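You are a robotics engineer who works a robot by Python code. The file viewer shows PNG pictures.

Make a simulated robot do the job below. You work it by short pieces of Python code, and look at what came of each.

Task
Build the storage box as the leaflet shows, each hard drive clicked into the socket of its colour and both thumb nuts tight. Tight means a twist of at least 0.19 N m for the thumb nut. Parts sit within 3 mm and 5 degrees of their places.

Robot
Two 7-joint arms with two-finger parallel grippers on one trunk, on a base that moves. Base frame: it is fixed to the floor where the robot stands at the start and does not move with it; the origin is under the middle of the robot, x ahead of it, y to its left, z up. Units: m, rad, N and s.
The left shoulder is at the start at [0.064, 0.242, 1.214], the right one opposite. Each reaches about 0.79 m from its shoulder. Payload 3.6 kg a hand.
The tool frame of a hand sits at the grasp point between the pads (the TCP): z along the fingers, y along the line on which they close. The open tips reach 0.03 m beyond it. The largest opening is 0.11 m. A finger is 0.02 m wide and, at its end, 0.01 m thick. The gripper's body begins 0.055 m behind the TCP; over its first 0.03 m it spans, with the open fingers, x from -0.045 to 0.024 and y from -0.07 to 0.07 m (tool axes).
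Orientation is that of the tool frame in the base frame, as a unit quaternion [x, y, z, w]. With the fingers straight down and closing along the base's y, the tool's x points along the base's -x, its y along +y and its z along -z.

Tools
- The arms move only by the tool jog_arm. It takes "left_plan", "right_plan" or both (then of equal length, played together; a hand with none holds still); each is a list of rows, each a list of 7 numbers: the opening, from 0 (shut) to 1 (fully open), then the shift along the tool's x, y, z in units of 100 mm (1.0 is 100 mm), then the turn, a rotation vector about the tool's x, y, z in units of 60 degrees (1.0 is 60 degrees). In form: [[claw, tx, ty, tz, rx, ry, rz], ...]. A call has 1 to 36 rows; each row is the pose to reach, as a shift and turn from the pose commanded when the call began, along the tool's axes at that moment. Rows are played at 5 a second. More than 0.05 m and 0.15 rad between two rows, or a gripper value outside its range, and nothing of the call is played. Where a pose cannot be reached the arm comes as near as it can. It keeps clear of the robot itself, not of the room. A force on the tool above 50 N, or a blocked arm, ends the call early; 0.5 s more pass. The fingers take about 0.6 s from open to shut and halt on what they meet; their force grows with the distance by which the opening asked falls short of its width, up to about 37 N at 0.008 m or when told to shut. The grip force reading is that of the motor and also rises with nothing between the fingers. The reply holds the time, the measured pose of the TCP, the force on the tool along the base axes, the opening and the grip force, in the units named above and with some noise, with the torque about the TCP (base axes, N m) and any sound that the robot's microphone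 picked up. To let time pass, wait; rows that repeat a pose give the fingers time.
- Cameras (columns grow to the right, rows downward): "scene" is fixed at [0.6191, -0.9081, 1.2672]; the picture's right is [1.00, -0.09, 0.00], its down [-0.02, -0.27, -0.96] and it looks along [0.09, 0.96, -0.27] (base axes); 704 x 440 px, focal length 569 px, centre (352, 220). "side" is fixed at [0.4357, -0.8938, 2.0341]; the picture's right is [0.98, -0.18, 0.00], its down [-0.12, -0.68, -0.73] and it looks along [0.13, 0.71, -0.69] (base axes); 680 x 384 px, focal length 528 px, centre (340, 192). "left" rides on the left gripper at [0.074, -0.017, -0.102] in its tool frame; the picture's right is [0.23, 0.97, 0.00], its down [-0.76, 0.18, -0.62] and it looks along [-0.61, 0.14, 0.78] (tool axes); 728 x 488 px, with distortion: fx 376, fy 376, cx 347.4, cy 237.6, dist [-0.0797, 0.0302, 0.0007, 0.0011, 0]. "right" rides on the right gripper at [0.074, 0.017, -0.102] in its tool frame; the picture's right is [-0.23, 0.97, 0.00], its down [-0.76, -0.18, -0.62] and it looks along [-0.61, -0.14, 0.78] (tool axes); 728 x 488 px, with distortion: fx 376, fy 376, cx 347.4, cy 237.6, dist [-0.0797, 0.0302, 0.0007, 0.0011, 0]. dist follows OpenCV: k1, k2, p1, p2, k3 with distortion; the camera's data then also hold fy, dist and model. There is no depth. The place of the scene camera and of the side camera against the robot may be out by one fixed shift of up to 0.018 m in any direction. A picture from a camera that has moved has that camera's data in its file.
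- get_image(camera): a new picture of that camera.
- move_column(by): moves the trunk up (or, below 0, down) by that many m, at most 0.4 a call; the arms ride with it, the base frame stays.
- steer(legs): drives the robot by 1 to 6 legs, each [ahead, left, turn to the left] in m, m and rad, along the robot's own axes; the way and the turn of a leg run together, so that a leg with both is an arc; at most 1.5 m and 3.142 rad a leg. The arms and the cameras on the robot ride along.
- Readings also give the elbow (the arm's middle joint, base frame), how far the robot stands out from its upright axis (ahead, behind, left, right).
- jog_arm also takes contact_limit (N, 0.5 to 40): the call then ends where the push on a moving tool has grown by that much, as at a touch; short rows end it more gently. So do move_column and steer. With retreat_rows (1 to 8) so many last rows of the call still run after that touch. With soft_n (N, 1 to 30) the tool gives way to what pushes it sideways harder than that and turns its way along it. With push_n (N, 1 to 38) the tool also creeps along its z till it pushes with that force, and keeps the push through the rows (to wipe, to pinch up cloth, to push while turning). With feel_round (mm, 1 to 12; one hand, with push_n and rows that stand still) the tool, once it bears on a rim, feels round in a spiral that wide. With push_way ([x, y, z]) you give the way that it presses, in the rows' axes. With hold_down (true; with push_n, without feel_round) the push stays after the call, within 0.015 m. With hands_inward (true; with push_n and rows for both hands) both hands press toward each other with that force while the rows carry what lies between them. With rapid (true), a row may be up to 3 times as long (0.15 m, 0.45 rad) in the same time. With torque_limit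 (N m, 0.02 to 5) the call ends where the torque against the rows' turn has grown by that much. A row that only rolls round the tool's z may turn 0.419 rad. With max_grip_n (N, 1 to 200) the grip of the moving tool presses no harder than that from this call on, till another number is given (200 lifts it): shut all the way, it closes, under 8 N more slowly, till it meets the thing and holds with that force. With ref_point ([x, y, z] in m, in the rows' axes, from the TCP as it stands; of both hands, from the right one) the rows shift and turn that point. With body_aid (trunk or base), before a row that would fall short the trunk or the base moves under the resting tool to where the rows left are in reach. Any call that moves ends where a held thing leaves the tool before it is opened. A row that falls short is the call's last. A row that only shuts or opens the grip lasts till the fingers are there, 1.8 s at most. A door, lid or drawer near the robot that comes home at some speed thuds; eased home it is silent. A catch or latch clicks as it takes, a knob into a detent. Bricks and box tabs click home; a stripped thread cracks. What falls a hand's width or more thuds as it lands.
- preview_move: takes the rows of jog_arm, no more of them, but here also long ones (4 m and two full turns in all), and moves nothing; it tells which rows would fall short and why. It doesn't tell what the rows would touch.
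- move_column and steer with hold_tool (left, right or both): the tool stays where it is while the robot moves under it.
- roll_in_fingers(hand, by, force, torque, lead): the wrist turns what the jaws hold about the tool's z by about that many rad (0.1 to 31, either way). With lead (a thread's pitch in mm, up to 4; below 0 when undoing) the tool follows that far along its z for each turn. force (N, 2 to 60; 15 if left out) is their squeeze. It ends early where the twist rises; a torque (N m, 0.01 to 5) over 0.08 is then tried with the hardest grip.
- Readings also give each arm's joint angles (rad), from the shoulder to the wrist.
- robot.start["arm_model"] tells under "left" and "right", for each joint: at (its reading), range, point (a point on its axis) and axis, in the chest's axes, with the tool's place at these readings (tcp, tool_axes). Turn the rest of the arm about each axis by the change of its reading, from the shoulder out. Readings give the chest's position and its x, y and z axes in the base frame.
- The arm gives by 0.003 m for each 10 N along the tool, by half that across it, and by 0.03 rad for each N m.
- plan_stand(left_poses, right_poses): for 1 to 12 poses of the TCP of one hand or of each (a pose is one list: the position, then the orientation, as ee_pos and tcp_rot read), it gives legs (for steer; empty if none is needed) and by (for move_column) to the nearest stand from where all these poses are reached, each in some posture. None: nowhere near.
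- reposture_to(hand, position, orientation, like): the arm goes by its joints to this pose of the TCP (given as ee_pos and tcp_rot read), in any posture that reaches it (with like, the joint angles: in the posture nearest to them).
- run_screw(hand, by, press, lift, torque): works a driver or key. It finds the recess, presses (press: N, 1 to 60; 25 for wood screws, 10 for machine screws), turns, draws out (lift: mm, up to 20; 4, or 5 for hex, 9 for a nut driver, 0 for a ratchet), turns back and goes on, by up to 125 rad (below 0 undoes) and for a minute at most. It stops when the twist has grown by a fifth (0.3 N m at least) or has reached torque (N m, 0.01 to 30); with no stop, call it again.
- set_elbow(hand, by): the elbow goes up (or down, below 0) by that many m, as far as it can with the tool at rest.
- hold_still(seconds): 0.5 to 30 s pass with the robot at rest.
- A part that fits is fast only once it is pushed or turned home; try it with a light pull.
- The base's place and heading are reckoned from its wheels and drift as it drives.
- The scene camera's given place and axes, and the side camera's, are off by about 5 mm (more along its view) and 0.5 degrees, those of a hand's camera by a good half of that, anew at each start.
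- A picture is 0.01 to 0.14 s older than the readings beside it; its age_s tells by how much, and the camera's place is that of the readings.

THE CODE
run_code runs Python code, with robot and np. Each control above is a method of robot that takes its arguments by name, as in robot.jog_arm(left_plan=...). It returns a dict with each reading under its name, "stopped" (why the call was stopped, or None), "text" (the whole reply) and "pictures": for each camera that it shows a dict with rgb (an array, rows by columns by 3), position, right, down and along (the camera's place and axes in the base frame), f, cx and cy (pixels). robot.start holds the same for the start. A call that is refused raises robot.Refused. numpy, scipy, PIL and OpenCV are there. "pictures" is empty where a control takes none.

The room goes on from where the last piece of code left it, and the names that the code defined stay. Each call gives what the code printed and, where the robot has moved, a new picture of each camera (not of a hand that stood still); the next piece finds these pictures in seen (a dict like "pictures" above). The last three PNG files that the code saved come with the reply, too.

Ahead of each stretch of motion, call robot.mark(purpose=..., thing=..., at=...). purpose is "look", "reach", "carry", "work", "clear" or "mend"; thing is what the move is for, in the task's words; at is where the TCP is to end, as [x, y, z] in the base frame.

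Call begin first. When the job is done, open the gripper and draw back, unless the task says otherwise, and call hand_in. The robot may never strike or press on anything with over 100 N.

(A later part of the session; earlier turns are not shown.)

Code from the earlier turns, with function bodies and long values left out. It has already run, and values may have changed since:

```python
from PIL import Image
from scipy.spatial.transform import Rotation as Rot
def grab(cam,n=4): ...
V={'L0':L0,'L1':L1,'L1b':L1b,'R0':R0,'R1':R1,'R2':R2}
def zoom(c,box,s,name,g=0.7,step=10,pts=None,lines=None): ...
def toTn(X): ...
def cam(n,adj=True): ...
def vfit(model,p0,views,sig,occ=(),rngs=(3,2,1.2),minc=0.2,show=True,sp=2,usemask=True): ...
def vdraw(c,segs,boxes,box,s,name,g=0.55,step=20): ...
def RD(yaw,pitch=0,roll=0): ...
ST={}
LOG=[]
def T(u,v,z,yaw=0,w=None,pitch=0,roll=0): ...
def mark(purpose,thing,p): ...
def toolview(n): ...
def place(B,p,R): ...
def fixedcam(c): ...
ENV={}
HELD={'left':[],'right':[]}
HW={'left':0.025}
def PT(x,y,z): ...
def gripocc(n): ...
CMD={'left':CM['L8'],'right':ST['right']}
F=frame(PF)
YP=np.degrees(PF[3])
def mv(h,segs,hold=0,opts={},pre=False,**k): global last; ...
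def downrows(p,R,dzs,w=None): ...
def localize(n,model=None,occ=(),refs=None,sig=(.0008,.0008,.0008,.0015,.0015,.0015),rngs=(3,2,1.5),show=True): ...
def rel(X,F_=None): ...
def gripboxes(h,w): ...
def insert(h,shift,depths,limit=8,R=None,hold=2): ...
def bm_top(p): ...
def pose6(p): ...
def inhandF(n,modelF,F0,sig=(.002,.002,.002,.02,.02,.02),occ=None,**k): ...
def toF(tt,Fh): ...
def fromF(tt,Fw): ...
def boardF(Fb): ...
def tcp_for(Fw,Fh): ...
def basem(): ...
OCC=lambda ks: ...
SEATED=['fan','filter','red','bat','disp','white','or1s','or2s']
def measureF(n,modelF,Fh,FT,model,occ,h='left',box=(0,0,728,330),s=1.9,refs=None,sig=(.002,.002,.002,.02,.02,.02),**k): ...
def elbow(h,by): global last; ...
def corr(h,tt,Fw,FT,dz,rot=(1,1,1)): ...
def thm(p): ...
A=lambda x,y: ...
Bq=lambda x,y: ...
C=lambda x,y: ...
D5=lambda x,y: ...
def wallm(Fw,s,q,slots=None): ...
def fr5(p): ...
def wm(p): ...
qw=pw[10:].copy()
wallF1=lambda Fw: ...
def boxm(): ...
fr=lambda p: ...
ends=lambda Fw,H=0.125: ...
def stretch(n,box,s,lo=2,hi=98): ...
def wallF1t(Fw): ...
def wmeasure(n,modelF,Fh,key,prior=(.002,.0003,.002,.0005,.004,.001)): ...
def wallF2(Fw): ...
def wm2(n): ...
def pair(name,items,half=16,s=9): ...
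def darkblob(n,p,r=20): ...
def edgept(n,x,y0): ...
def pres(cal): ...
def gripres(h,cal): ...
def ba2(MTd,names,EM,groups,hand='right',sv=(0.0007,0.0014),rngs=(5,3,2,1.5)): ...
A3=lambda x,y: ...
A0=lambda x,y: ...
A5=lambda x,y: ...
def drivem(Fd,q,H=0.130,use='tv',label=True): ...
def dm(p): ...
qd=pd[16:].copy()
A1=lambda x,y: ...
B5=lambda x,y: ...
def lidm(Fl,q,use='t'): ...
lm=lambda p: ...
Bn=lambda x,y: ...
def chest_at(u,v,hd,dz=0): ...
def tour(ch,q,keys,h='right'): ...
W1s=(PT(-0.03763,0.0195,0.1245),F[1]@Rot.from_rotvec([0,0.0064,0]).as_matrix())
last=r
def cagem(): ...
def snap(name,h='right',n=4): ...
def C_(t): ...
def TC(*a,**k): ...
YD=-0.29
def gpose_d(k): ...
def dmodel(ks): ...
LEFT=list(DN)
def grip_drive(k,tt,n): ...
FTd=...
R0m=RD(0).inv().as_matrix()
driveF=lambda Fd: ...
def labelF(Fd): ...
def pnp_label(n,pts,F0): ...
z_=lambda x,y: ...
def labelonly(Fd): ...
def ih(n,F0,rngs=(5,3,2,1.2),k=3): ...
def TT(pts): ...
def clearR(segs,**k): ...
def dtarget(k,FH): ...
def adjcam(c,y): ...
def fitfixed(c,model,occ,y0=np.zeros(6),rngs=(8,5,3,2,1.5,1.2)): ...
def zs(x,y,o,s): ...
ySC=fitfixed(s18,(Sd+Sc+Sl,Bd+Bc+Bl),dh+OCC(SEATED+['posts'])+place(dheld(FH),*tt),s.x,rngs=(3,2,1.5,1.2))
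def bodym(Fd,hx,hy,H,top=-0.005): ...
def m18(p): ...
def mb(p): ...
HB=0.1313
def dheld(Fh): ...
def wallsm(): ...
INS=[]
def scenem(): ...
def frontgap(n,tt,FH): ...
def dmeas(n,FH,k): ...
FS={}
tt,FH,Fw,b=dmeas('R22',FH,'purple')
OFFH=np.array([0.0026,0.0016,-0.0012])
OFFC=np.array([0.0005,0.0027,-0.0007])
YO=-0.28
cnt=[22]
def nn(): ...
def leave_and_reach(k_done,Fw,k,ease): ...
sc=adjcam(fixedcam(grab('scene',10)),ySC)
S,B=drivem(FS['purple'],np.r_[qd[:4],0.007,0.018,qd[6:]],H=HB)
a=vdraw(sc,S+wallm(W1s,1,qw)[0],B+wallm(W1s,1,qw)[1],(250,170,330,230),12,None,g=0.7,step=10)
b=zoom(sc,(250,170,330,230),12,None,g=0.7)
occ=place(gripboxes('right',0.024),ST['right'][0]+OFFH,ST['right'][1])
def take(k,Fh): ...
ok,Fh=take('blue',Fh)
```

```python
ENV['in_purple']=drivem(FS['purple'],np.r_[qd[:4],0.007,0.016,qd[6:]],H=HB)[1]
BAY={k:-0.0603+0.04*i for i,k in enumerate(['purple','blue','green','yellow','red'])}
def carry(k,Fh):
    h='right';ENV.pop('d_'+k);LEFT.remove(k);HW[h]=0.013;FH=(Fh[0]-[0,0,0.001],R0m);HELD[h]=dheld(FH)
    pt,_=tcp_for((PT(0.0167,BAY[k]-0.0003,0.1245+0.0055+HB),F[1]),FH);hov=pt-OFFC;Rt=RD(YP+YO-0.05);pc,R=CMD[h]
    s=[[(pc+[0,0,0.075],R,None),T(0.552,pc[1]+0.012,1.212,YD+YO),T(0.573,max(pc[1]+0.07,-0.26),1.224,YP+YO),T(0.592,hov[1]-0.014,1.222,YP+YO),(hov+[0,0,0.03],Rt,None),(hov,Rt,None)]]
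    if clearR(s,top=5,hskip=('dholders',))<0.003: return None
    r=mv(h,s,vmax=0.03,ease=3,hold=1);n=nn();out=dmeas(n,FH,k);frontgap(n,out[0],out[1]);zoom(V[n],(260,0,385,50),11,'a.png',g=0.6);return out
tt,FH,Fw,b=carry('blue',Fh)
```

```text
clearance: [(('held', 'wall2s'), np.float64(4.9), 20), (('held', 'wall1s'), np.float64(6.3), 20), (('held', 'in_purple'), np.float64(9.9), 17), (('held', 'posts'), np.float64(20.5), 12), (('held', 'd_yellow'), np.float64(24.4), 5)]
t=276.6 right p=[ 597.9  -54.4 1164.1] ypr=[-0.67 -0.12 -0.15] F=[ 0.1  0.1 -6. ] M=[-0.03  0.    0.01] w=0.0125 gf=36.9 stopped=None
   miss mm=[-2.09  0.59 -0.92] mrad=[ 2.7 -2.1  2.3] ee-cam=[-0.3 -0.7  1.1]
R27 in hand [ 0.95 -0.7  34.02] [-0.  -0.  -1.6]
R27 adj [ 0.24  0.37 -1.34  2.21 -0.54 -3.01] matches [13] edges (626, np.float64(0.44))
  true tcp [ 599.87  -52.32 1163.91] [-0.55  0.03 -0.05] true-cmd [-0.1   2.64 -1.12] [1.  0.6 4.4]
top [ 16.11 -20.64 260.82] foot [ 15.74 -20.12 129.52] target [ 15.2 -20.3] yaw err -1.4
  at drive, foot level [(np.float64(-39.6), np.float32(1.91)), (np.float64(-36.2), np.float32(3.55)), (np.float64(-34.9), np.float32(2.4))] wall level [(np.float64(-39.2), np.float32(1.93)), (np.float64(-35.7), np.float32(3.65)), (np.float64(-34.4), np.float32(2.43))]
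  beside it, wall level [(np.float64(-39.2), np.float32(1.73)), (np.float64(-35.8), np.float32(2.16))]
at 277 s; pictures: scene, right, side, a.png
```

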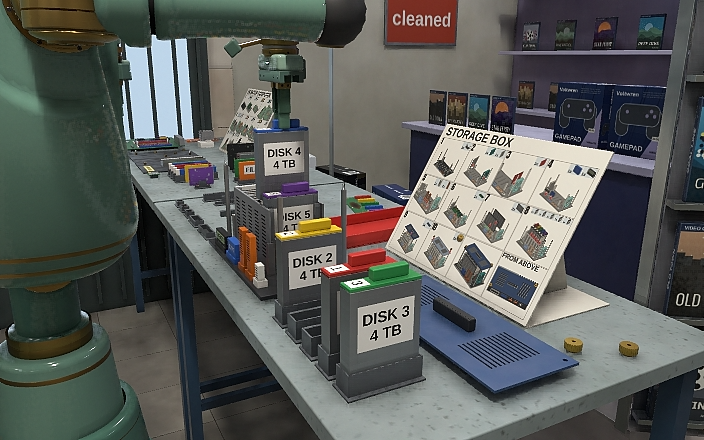

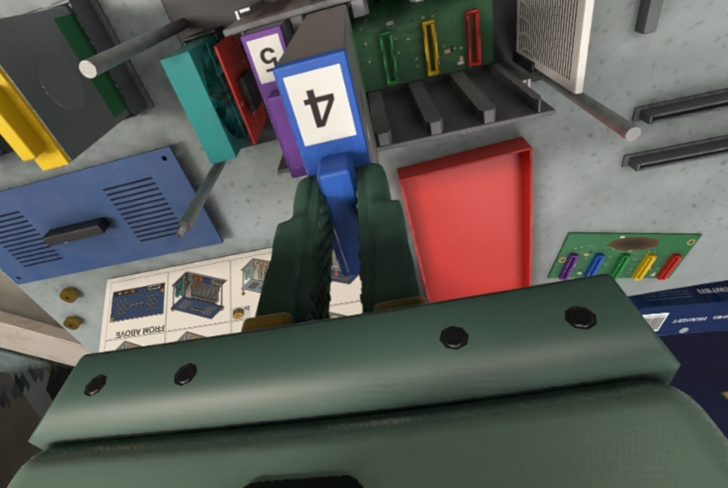

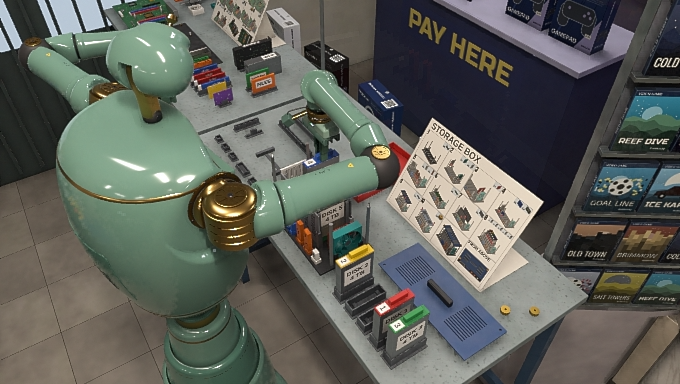

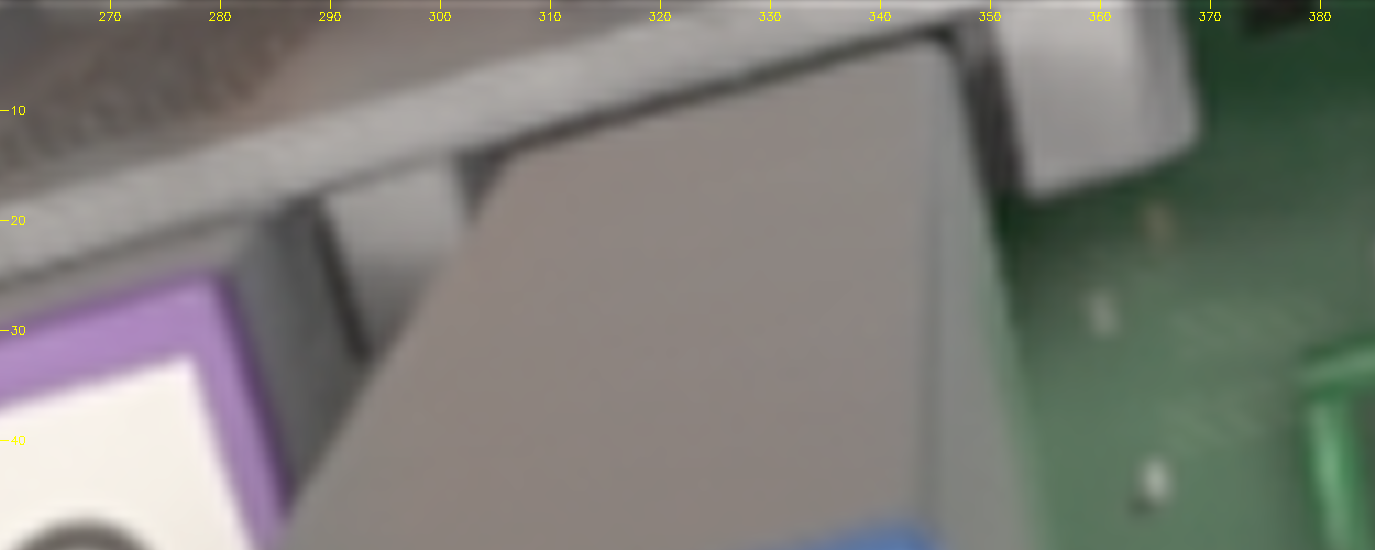

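```python
def slide(k,b,shift,extra=2.5,dyaw=0,limit=14):
    h='right';pc,R=CMD[h];R=Rot.from_rotvec([0,0,dyaw])*R;D=b[2]-14.6;gap=b[2]-124.5
    p=pc+np.r_[F[1][:2,:2]@np.array(shift),0];z0=(ST[h][0][2]+toTn(last[h+'_ee_pos'])[2])/2
    ds=[1,gap-1.5,gap+1,gap+4,gap+8]
    r=mv(h,[downrows(p,R,ds)],opts=dict(contact_limit=4))
    if r['stopped']: CMD[h]=(p+[0,0,(ST[h][0][2]+toTn(r[h+'_ee_pos'])[2])/2-z0],R);print('caught at the walls');return False
    d0=ds[-1];ds=list(np.linspace(d0,D-9,int(np.ceil((D-9-d0)/5))+1)[1:])+[D-6,D-3,D,D+extra]
    rows=[(p+[-0.0006*min(1,(d-d0)/50),0,-d*1e-3],R,None) for d in ds]
    r=mv(h,[(rows,dict(raw=True))],hold=2,opts=dict(contact_limit=limit))
    if r['stopped']: CMD[h]=(np.r_[rows[-1][0][:2],p[2]+(ST[h][0][2]+toTn(r[h+'_ee_pos'])[2])/2-z0],R)
    return 'snap' in r['text']
print(slide('blue',b,(0.0003,-0.0001)))
tt,FH,Fw,b=dmeas(nn(),FH,'blue')
```

```text
t=278.1 right p=[ 600.   -54.6 1153.9] ypr=[-0.57 -0.09 -0.22] F=[-0.1 -0.1 -5.6] M=[-0.04 -0.03 -0.01] w=0.0125 gf=36.8 stopped=None
   miss mm=[-0.22  0.45  1.84] mrad=[ 3.9 -1.7  4. ] ee-cam=[-1.8 -0.3 -2.6]
t=283.3 right p=[ 598.5  -53.5 1050.7] ypr=[-0.69 -0.03  0.01] F=[ 0.9 -1.6 -0.4] M=[-0.05  0.05 -0.01] w=0.0125 gf=37.2 stopped=None
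   miss mm=[-1.14  1.55  3.13] mrad=[-0.1 -0.5  1.9] ee-cam=[-0.7 -0.7 -1.2]
   ['left_mean force: [-0.02, 0.22, -0.32]', 'right_mean force: [1.3, -1.81, -0.77]', 'heard: snap']
True
R28 in hand [ 0.95 -0.71 34.01] [-0.  -0.  -1.7]
R28 adj [-0.62 -0.99 -0.94  1.61 -0.75 -3.63] matches [3, 7, 3] edges (1014, np.float64(0.55))
  true tcp [ 599.57  -52.14 1049.43] [-0.56  0.1   0.14] true-cmd [-0.09  2.92  1.82] [-2.5  1.8  4.3]
top [ 15.78 -20.58 146.35] foot [ 15.25 -20.51  15.05] target [ 15.2 -20.3] yaw err -1.5
at 283 s; pictures: scene, right, side
```

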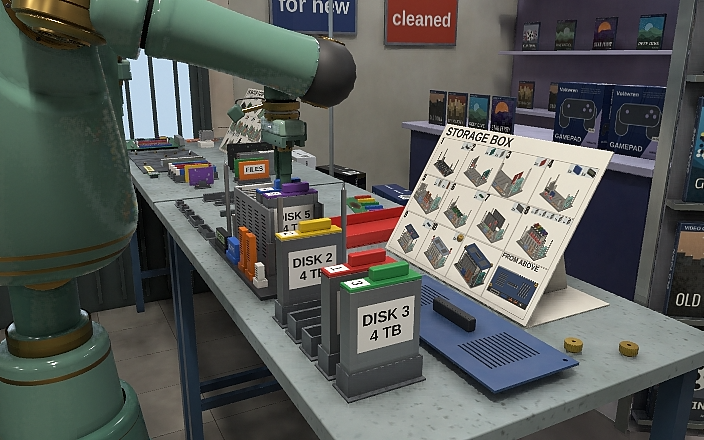

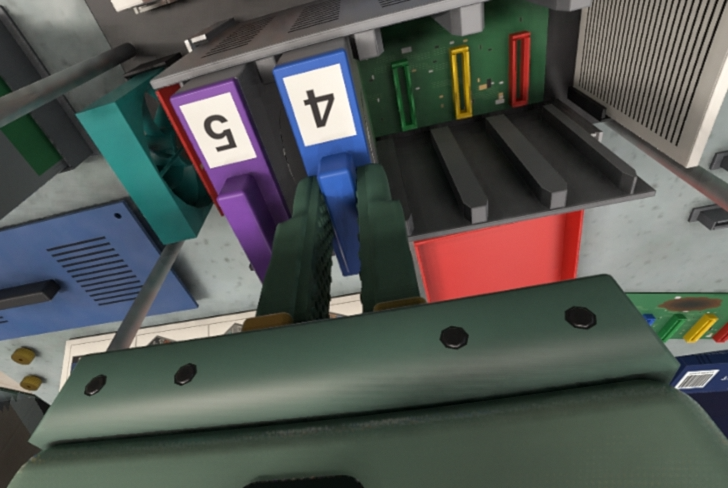

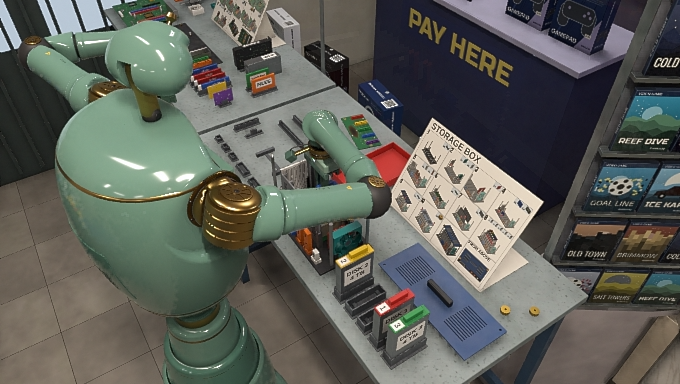

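```python
def seatz(n,k,F0):
    occ=gripocc(n);p=vfit(lambda p:labelonly((F0[0]+p[:3],F[1])),[0,0,0],{n:dict(cam(n),extra=[])},[.002,.002,.003],occ=occ,show=False);print(k,'cap centre',rel(F0[0]+p[:3]));return (F0[0]+p[:3],F[1])
seatz('R28','purple',FS['purple']);seatz('R28','blue',Fw);seatz('R22','purple',FS['purple'])
mark('clear','blue hard drive',CMD['right'][0]+[0,0,.03])
r=mv('right',[0.025],hold=1)
```

```text
purple cap centre [ 15.9  -61.11 144.79]
blue cap centre [ 15.79 -20.6  145.38]
purple cap centre [ 15.66 -60.42 144.97]
t=284.5 right p=[ 598.9  -53.1 1050.6] ypr=[-0.68 -0.02 -0.01] F=[ 0.7 -0.2  0.5] M=[ 0.02 -0.02 -0.01] w=0.0248 gf=0.2 stopped=None
   miss mm=[-0.77  1.97  3.01] mrad=[ 0.1 -0.3  2.1] ee-cam=[-0.7 -0.7 -1.3]
   ['left_mean force: [-0.03, -0.3, -0.26]', 'right_mean force: [-0.08, -0.37, -0.87]']
at 285 s; pictures: scene, right, side
```

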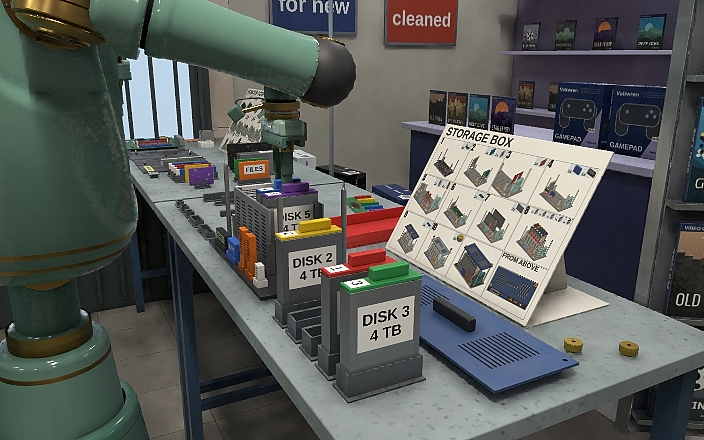

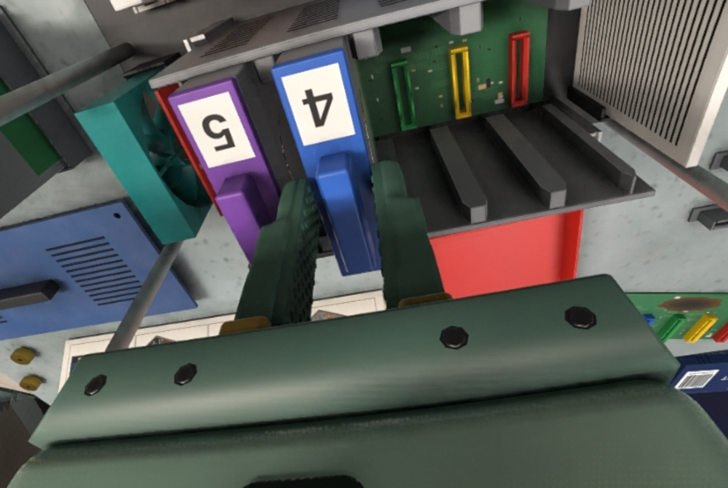

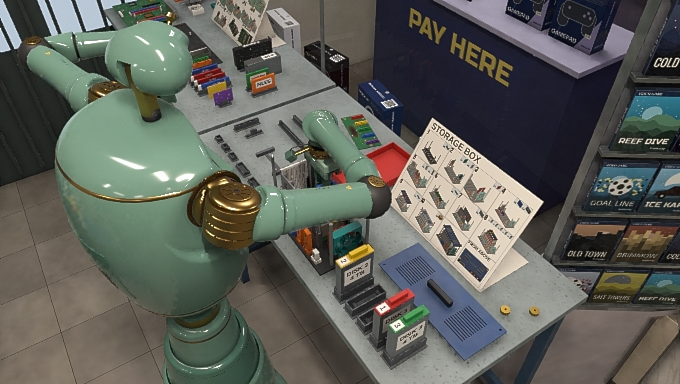

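```python
FS['blue']=(Fw[0],F[1]);INS.append('blue');ENV['in_blue']=drivem(FS['blue'],np.r_[qd[:4],0.007,0.016,qd[6:]],H=HB)[1];HELD['right']=[];HW['right']=0
pc,R=CMD['right'];pp=FS['purple'][0]+F[1]@[0.010,0.0,0.016+0.032]-OFFC;print(pc,pp)
s=[[(pc+[0,0,.022],R,.025),(pc+[0.003,-0.012,.032],R,.018),(pp+[0,0.003,0.014],R,0.006),(pp+[0,0,0.005],R,0.004)]]
clearR(s,top=3)
mark('mend','purple hard drive',pp);r=mv('right',s)
r=mv('right',[downrows(*CMD['right'],[3,6,9,12,15,18])],hold=2,opts=dict(contact_limit=18))
```

```text
[ 0.5997 -0.0551  1.0476] [ 0.6076 -0.0956  1.0647]
clearance: [(('tip', 'in_blue'), np.float64(2.0), 0), (('tip', 'in_purple'), np.float64(3.5), 2), (('finger', 'in_blue'), np.float64(14.8), 0)]
t=285.9 right p=[ 605.4  -93.7 1071.5] ypr=[-0.66 -0.31 -0.17] F=[-0.1  0.4  0.3] M=[ 0.03 -0.02  0.03] w=0.0029 gf=0.1 stopped=None
   miss mm=[-2.19  1.97  1.73] mrad=[ 2.9 -5.5  2.5] ee-cam=[ 0.3 -1.1 -1.9]
   ['heard: pop']
t=287.5 right p=[ 607.1  -93.1 1067.1] ypr=[-0.61 -0.12  0.02] F=[1.8 1.7 2. ] M=[ 0.03 -0.1  -0.01] w=0.0029 gf=0.0 stopped=stopped in row 6 (right hand): the force on the tool changed by as much as was asked; the commanded pose now lies on the row's line, as far along as the tool got
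   miss mm=[-0.55  2.51 15.34] mrad=[-0.3 -2.1  3.4] ee-cam=[-0.4 -1.3 -2.3]
   ['heard: snap', "stopped in row 6 (right hand): the force on the tool changed by as much as was asked; the commanded pose now lies on the row's line, as far along as the tool got"]
at 288 s; pictures: scene, right, side
```

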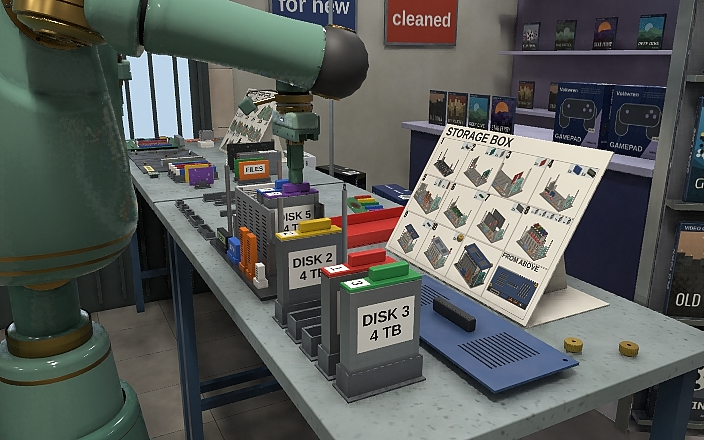

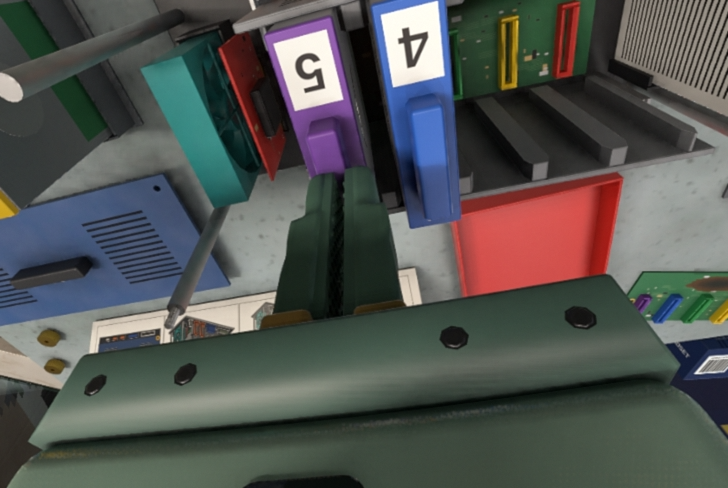

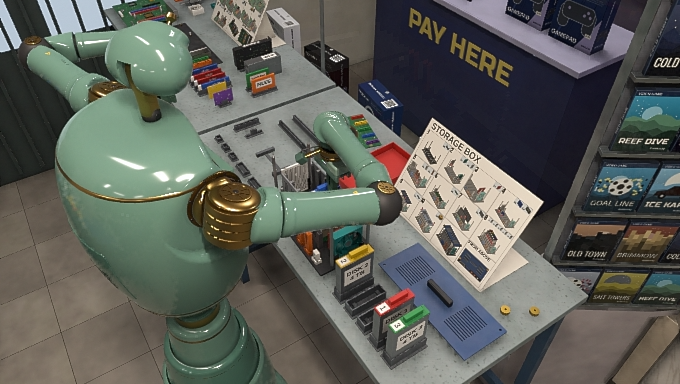

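```python
pc,R=CMD['right'];tgt=LOG[-1][1][0];CMD['right']=(np.r_[tgt[:2],pc[2]],LOG[-1][1][1])
n=nn();snap(n,n=8);S,B=cagem()
tt=localize(n,(S,B),OCC(SEATED+['in_purple','in_blue']),sig=(.0015,.0015,.0015,.002,.002,.002),rngs=(5,3,2,1.5,1.2))
def seatz(n,k,F0,rngs=(8,5,3,2,1.2)):
    p=vfit(lambda p:labelonly((F0[0]+p[:3],F[1])),[0,0,0],{n:dict(cam(n),extra=[])},[.002,.002,.006],occ=gripocc(n),show=False,rngs=rngs);print(k,'cap centre',rel(F0[0]+p[:3]));return (F0[0]+p[:3],F[1])
fa=seatz(n,'purple',FS['purple']);fb=seatz(n,'blue',FS['blue'])
s1,b1=driveF(fa);s2,b2=driveF(fb);vdraw(cam(n),s1+s2,b1+b2+gripocc(n),(220,0,500,240),4,'a.png',g=0.6)
sc=adjcam(fixedcam(grab('scene',10)),ySC);zoom(sc,(240,160,330,230),12,'b.png',g=0.7)
```

```text
R29 adj [ 2.06 -2.83  0.09  0.58 -0.7  -5.3 ] matches [6] edges (605, np.float64(0.43))
  true tcp [ 608.09  -89.   1063.88] [-0.4  -0.04  0.22] true-cmd [ 0.47  6.64 -2.05] [-3.9 -0.7  7.1]
purple cap centre [ 15.57 -60.56 143.76]
blue cap centre [ 15.47 -20.16 143.37]
at 288 s; pictures: a.png, b.png
```

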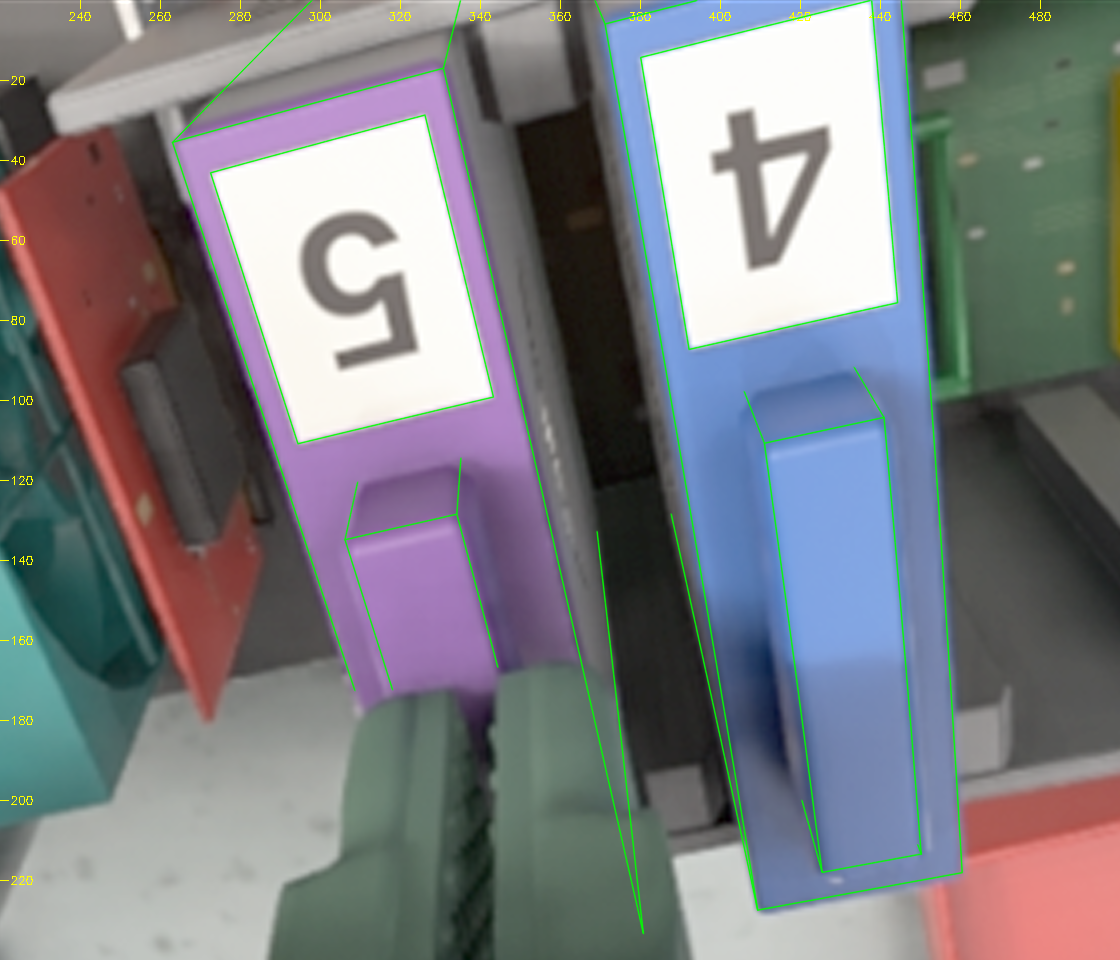

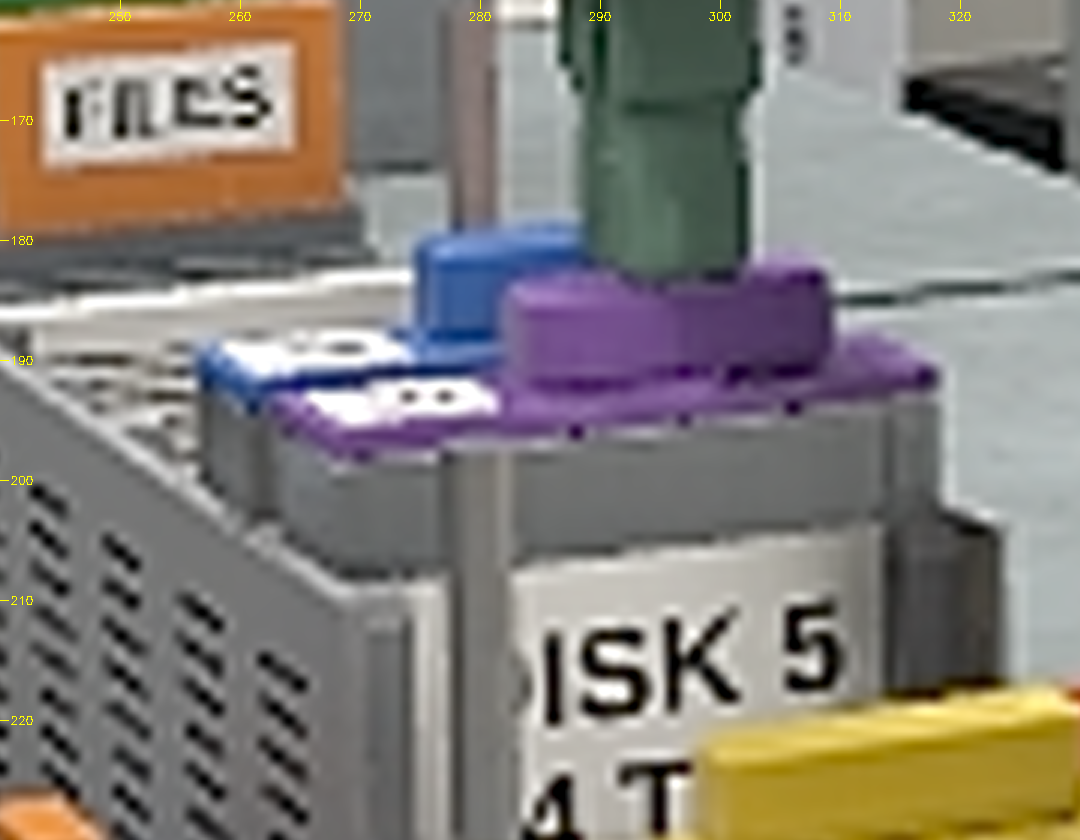

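```python
pc,R=CMD['right'];print(pc)
r=mv('right',[downrows(pc,R,[-3,-7])])
mark('mend','blue hard drive',pc+[0,0.0385,0])
p2=pc+[0.0003,0.0385,0.006]
r=mv('right',[([(pc+[0,0.008,0.010],R,None),(pc+[0,0.024,0.011],R,None),(p2+[0,-0.002,0.002],R,None),(p2,R,None)],dict(raw=True))])
r=mv('right',[downrows(*CMD['right'],[3,6,9,12,15])],hold=2,opts=dict(contact_limit=14))
if r['stopped']: CMD['right']=(np.r_[p2[:2],CMD['right'][0][2]],R)
```

```text
[ 0.6076 -0.0956  1.0659]
t=288.3 right p=[ 608.   -93.9 1073.1] ypr=[-0.59 -0.28  0.03] F=[-0.5  0.5 -0.4] M=[0.02 0.02 0.02] w=0.0029 gf=0.0 stopped=None
   miss mm=[0.41 1.78 0.14] mrad=[-0.6 -4.9  3.7] ee-cam=[-0.7  0.5 -0.7]
t=289.4 right p=[ 607.   -56.9 1071.1] ypr=[-0.7  -0.1   0.17] F=[-0.7 -0.3 -0.7] M=[-0.02  0.04  0.  ] w=0.0029 gf=0.0 stopped=None
   miss mm=[-0.92  0.23 -0.85] mrad=[-3.  -1.7  1.8] ee-cam=[ 0.5  1.1 -2. ]
t=290.9 right p=[ 608.1  -55.5 1065.8] ypr=[-0.63 -0.19 -0.01] F=[1.6 0.9 1.4] M=[ 0.04 -0.02  0.  ] w=0.0029 gf=0.2 stopped=stopped in row 5 (right hand): the force on the tool changed by as much as was asked; the commanded pose now lies on the row's line, as far along as the tool got
   miss mm=[0.15 1.69 8.91] mrad=[ 0.2 -3.3  3.1] ee-cam=[-0.3 -0.5 -0.2]
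   ['heard: snap', "stopped in row 5 (right hand): the force on the tool changed by as much as was asked; the commanded pose now lies on the row's line, as far along as the tool got"]
at 291 s; pictures: scene, right, side
```

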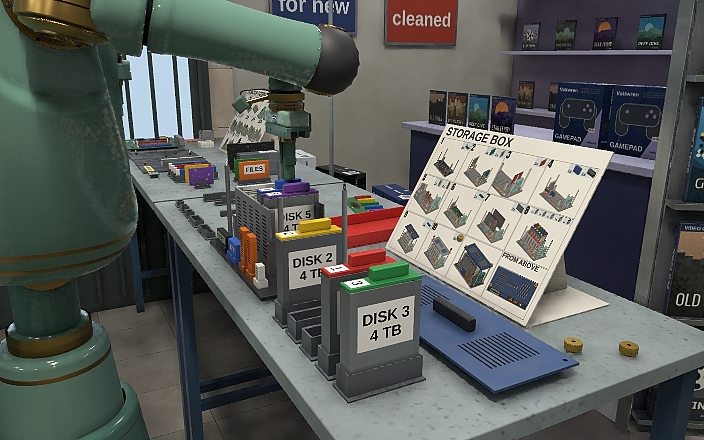

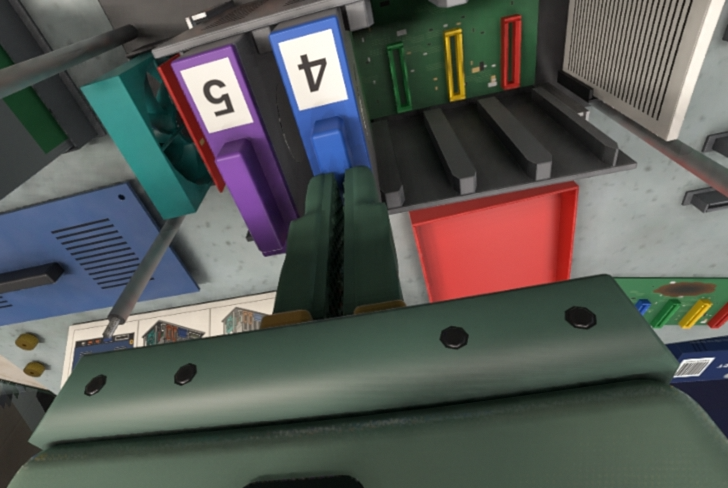

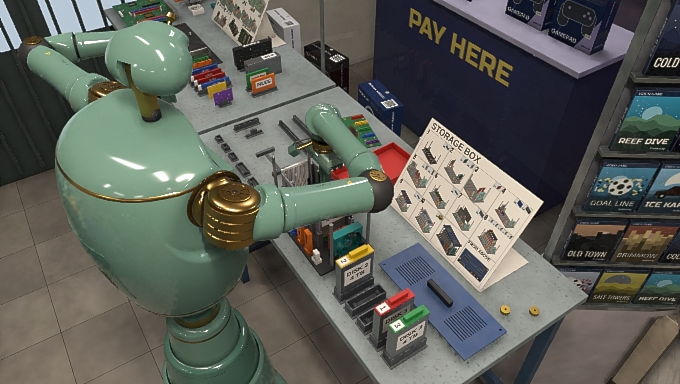

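```python
def reach(k):
    g=gpose_d(k)-OFFH+[0.0005,-0.0006,0];pc,R=CMD['right']
    s=[[(np.r_[pc[:2]+[0,-0.006],1.103],R,.026),T(0.575,max(g[1]+0.05,-0.24),1.107,YD+YO,.028),T(g[0],g[1]+0.008,1.095,YD+YO,.028),T(g[0],g[1],1.07,YD+YO,.026),T(g[0],g[1],g[2]+0.006,YD+YO,.024)]]
    if clearR(s,top=3)<0.003: return
    mark('reach',k+' hard drive',g);r=mv('right',s,hold=1)
    n=nn();snap(n,n=5);Fh=ih(n,(np.array([-0.0005,-0.0007,0.040]),R0m),rngs=(8,5,3,2,1.2));vdraw(toolview(n),*driveF(Fh),(230,0,450,280),3,'a.png',g=0.6);return Fh
mark('clear','blue hard drive',CMD['right'][0]+[0,0,.015])
r=mv('right',[downrows(*CMD['right'],[-4,-15])])
Fh=reach('green')
```

```text
t=291.8 right p=[ 606.1  -55.8 1082.3] ypr=[-0.68 -0.21 -0.03] F=[-0.   0.8 -0.2] M=[ 0.01 -0.01 -0.02] w=0.0029 gf=0.1 stopped=None
   miss mm=[-1.79  1.39  1.54] mrad=[ 0.5 -3.6  2.1] ee-cam=[ 0.1 -2.4 -1.6]
clearance: [(('tip', 'd_green'), np.float64(5.9), 21), (('tip', 'in_blue'), np.float64(19.3), 0), (('tip', 'd_red'), np.float64(21.3), 21)]
t=296.1 right p=[ 545.7 -513.8 1040.5] ypr=[-0.09 -0.26  0.2 ] F=[-0.5  0.2  0. ] M=[-0.02 -0.02  0.02] w=0.0238 gf=0.0 stopped=None
   miss mm=[ 2.33  0.07 -0.95] mrad=[-3.6 -4.6  8.4] ee-cam=[-1.7 -0.2 -0.2]
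R30 in hand [ 1.61  0.12 39.08] [-0.  -0.   4.5]
at 296 s; pictures: scene, right, side, a.png
```

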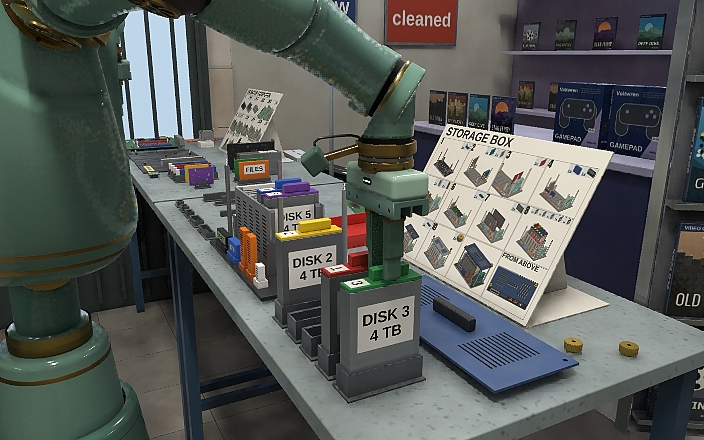

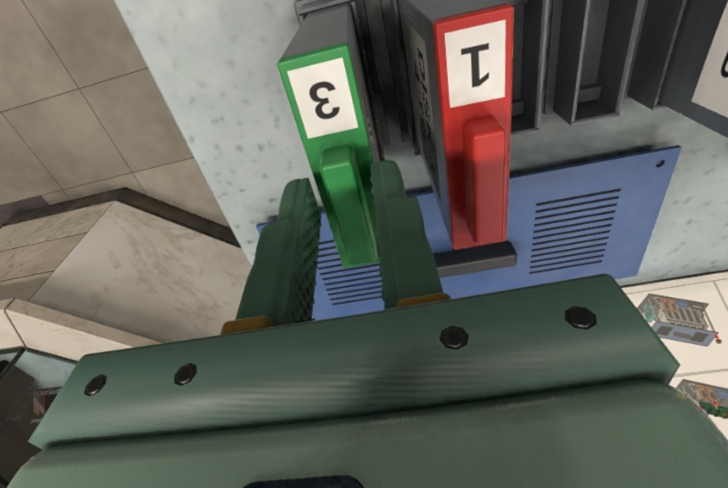

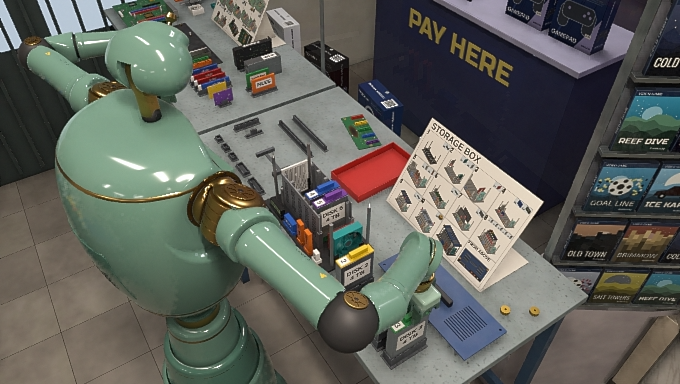

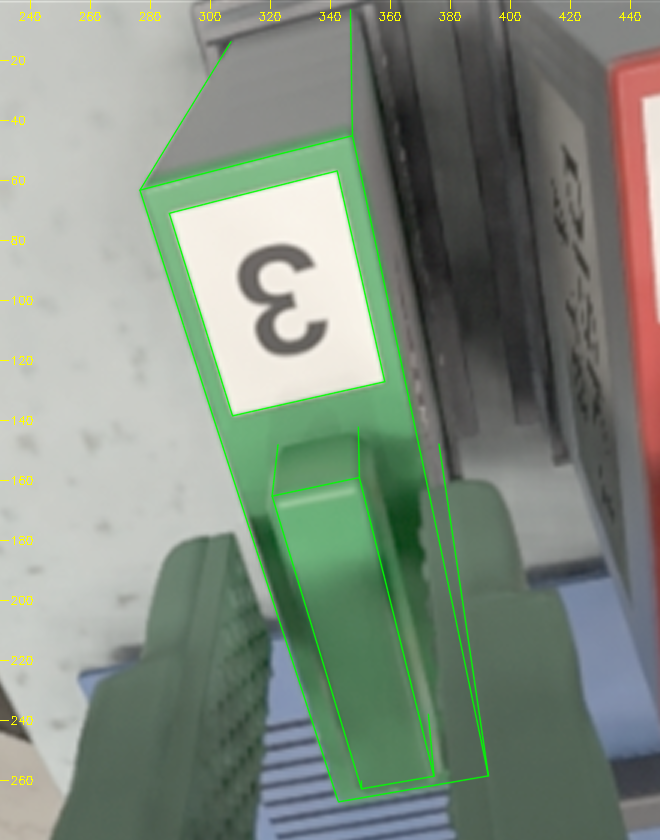

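```python
ok,Fh=take('green',Fh)
if ok: tt,FH,Fw,b=carry('green',Fh)
```

```text
t=297.1 right p=[ 543.7 -513.4 1035.5] ypr=[-0.66 -0.28  0.19] F=[-0.6  0.3 -0.1] M=[0.01 0.01 0.01] w=0.0238 gf=0.0 stopped=None
   miss mm=[ 2.13 -0.19 -0.75] mrad=[-3.4 -4.9  1.1] ee-cam=[-1.9 -1.2  0.2]
R31 in hand [-0.25 -0.84 34.77] [-0.  -0.  -3.9]
t=297.9 right p=[ 543.8 -513.4 1035.2] ypr=[-0.65 -0.28  0.18] F=[-0.1 -0.9  0.6] M=[ 0.03 -0.03  0.01] w=0.0126 gf=37.3 stopped=None
   miss mm=[ 2.22 -0.19 -1.06] mrad=[-3.2 -4.8  1.4] ee-cam=[-1.8 -1.3  0.2]
   ['left_mean force: [-0.22, 0.01, 0.36]', 'right_mean force: [0.3, -0.14, 0.31]']
R32 in hand [-0.08 -0.65 34.46] [-0.  -0.  -3.7]
t=300.1 right p=[ 542.5 -514.2 1070.3] ypr=[-0.71 -0.22  0.21] F=[-0.3 -0.1 -5.9] M=[ 0.03 -0.01  0.02] w=0.0126 gf=37.6 stopped=None
   miss mm=[ 0.97 -0.95 -0.02] mrad=[-3.8 -3.8  0.2] ee-cam=[-1.1  1.  -0.2]
R33 in hand [-0.08 -0.65 34.47] [-0.  -0.  -3.6]
grip ok
clearance: [(('held', 'wall2s'), np.float64(4.9), 27), (('held', 'wall1s'), np.float64(6.3), 27), (('held', 'in_blue'), np.float64(9.5), 24), (('held', 'in_purple'), np.float64(16.7), 21), (('held', 'posts'), np.float64(20.2), 18)]
t=306.0 right p=[ 597.3  -13.9 1166.1] ypr=[-0.63 -0.26 -0.14] F=[ 0.7 -0.1 -6.3] M=[-0.02  0.01  0.01] w=0.0126 gf=37.0 stopped=None
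   miss mm=[-1.96  1.1   0.56] mrad=[ 2.4 -4.6  3.1] ee-cam=[ 0.4 -0.6 -0.1]
R34 in hand [-0.08 -0.67 34.43] [-0.  -0.  -2.6]
R34 adj [ 3.08 -2.49 -1.33 -1.24 -6.08 -3.03] matches [5, 15] edges (671, np.float64(0.52))
  true tcp [ 597.95   -9.33 1164.39] [-0.71 -0.24  0.25] true-cmd [-1.28  5.66 -1.15] [-4.4 -4.2  1.7]
top [ 15.03  22.17 260.89] foot [ 15.29  22.   129.58] target [15.2 19.7] yaw err -4.1
  at drive, foot level [(np.float64(-40.9), np.float32(0.91)), (np.float64(-39.2), np.float32(1.31)), (np.float64(-36.3), np.float32(0.89))] wall level [(np.float64(-40.5), np.float32(0.94)), (np.float64(-38.7), np.float32(1.28)), (np.float64(-35.8), np.float32(0.87))]
  beside it, wall level [(np.float64(-38.8), np.float32(1.54)), (np.float64(-35.8), np.float32(1.37)), (np.float64(-34.5), np.float32(0.64)), (np.float64(-31.5), np.float32(0.89))]
at 306 s; pictures: scene, right, side, a.png
```

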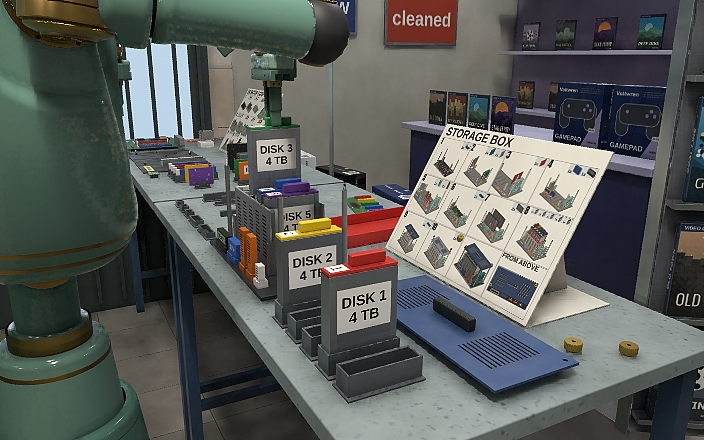

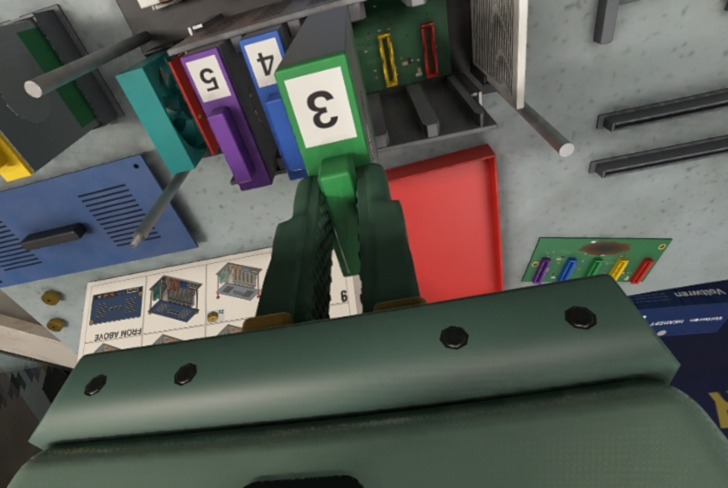

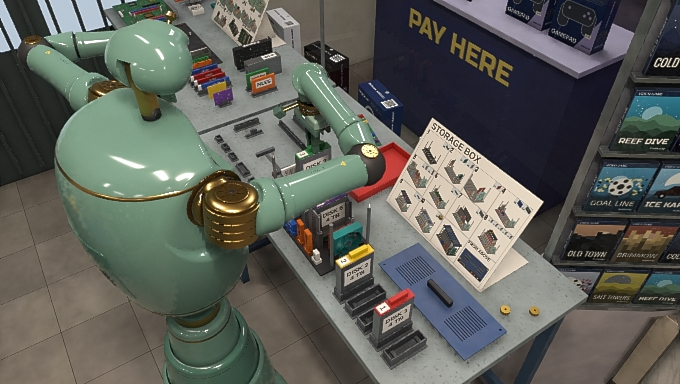

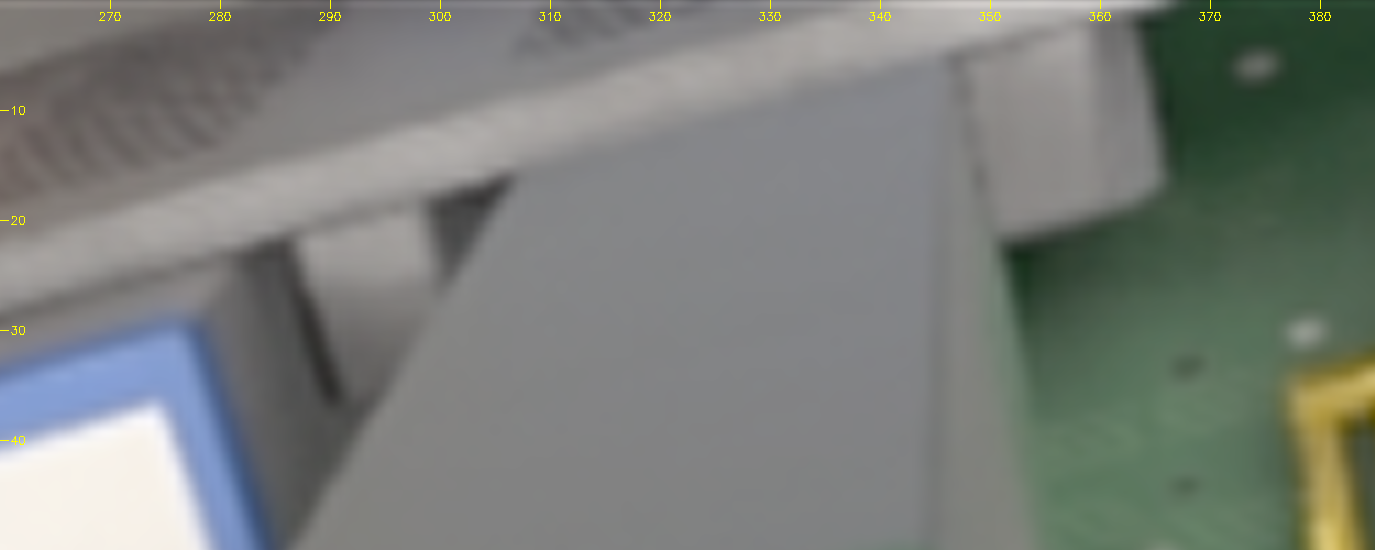

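```python
def nudge(k,shift,down,FH,dyaw=0):
    r=insert('right',shift,[down*0.4,down],limit=4,R=Rot.from_rotvec([0,0,dyaw])*CMD['right'][1],hold=1)
    n=nn();out=dmeas(n,FH,k);frontgap(n,out[0],out[1]);zoom(V[n],(260,0,385,50),11,'a.png',g=0.6);return out
tt,FH,Fw,b=nudge('green',(0.0015,-0.002),2.5,FH,0.002)
```

```text
t=306.8 right p=[ 598.3  -15.9 1163.9] ypr=[-0.7  -0.28 -0.03] F=[ 0.7  0.  -5.7] M=[-0.    0.02 -0.02] w=0.0126 gf=36.8 stopped=None
   miss mm=[-2.42  1.09  0.82] mrad=[ 0.4 -4.9 -0.2] ee-cam=[ 0.8 -0.8 -0.3]
went down 2.3 mm
R35 in hand [-0.08 -0.67 34.42] [-0.  -0.  -2.5]
R35 adj [ 2.9  -1.76 -0.96 -0.17 -4.92 -3.72] matches [5, 13] edges (652, np.float64(0.47))
  true tcp [ 599.64  -11.55 1162.22] [-0.71 -0.21  0.32] true-cmd [-1.08  5.46 -0.82] [-5.6 -3.6 -0.4]
top [ 16.71  19.94 258.73] foot [ 16.89  19.61 127.43] target [15.2 19.7] yaw err -4.2
  at drive, foot level [(np.float64(-39.0), np.float32(1.68)), (np.float64(-35.4), np.float32(3.51)), (np.float64(-34.1), np.float32(2.46))] wall level [(np.float64(-38.9), np.float32(1.77)), (np.float64(-35.2), np.float32(3.25)), (np.float64(-33.7), np.float32(2.47))]
  beside it, wall level [(np.float64(-38.8), np.float32(1.59)), (np.float64(-35.5), np.float32(2.15)), (np.float64(-31.5), np.float32(0.6))]
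at 307 s; pictures: scene, side, a.png
```

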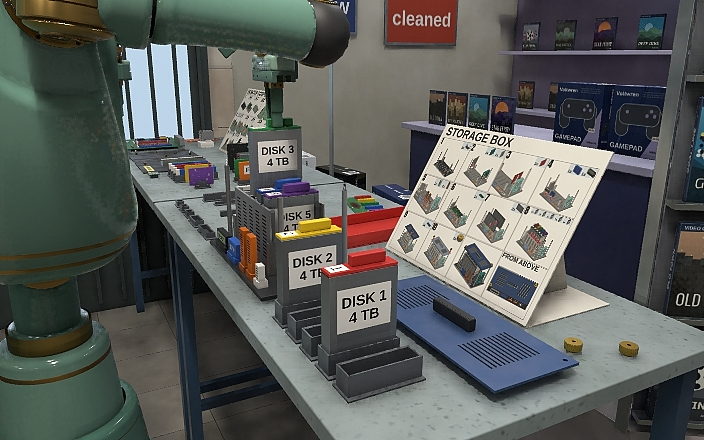

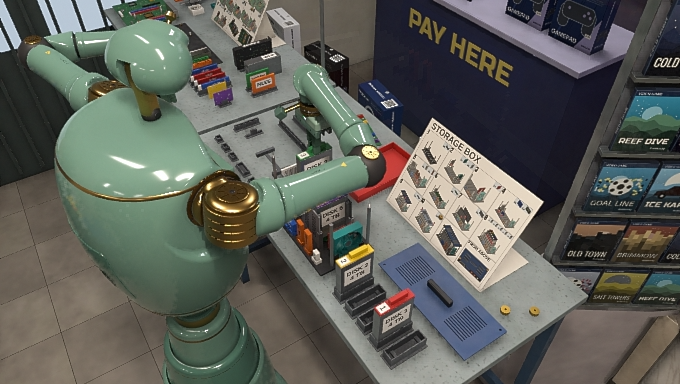

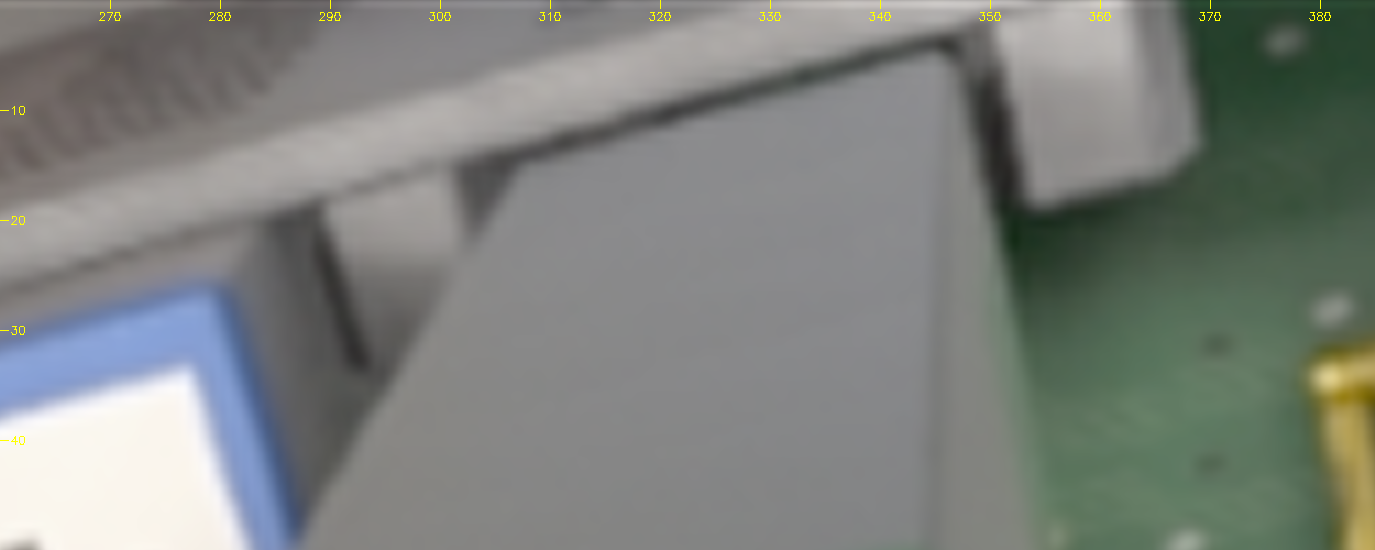

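```python
sn=slide('green',b,(-0.0002,0.0002),extra=3.5);print(sn)
tt,FH,Fw,b=dmeas(nn(),FH,'green')
```

```text
t=308.2 right p=[ 599.   -15.6 1153.1] ypr=[-0.63 -0.23 -0.11] F=[ 0.7  0.4 -5.5] M=[-0.01  0.03  0.02] w=0.0126 gf=36.7 stopped=None
   miss mm=[-1.49  1.23  0.95] mrad=[ 1.9 -4.   1.1] ee-cam=[ 0.9 -1.5 -1.6]
t=313.4 right p=[ 597.9  -16.6 1051.1] ypr=[-0.69 -0.27 -0.05] F=[-2.  -2.1  3.7] M=[-0.08  0.15 -0.03] w=0.0126 gf=37.1 stopped=None
   miss mm=[-2.04  0.25  4.43] mrad=[ 0.9 -4.8 -0. ] ee-cam=[ 1.4 -0.1 -0.5]
   ['left_mean force: [0.46, -0.28, -0.27]', 'right_mean force: [-0.98, -2.51, 2.91]', 'heard: snap']
True
R36 in hand [-0.06 -0.67 34.38] [-0.  -0.  -2.9]
R36 adj [ 0.96 -0.8  -2.68  2.75  2.3  -7.89] matches [] edges (871, np.float64(0.55))
  true tcp [ 598.38  -13.02 1051.21] [-0.25 -0.08  0.09] true-cmd [-1.54  3.78  4.5 ] [-1.5 -1.3  7.6]
top [ 15.38  18.59 147.76] foot [15.26 18.79 16.46] target [15.2 19.7] yaw err 3.8
at 313 s; pictures: scene, right, side
```

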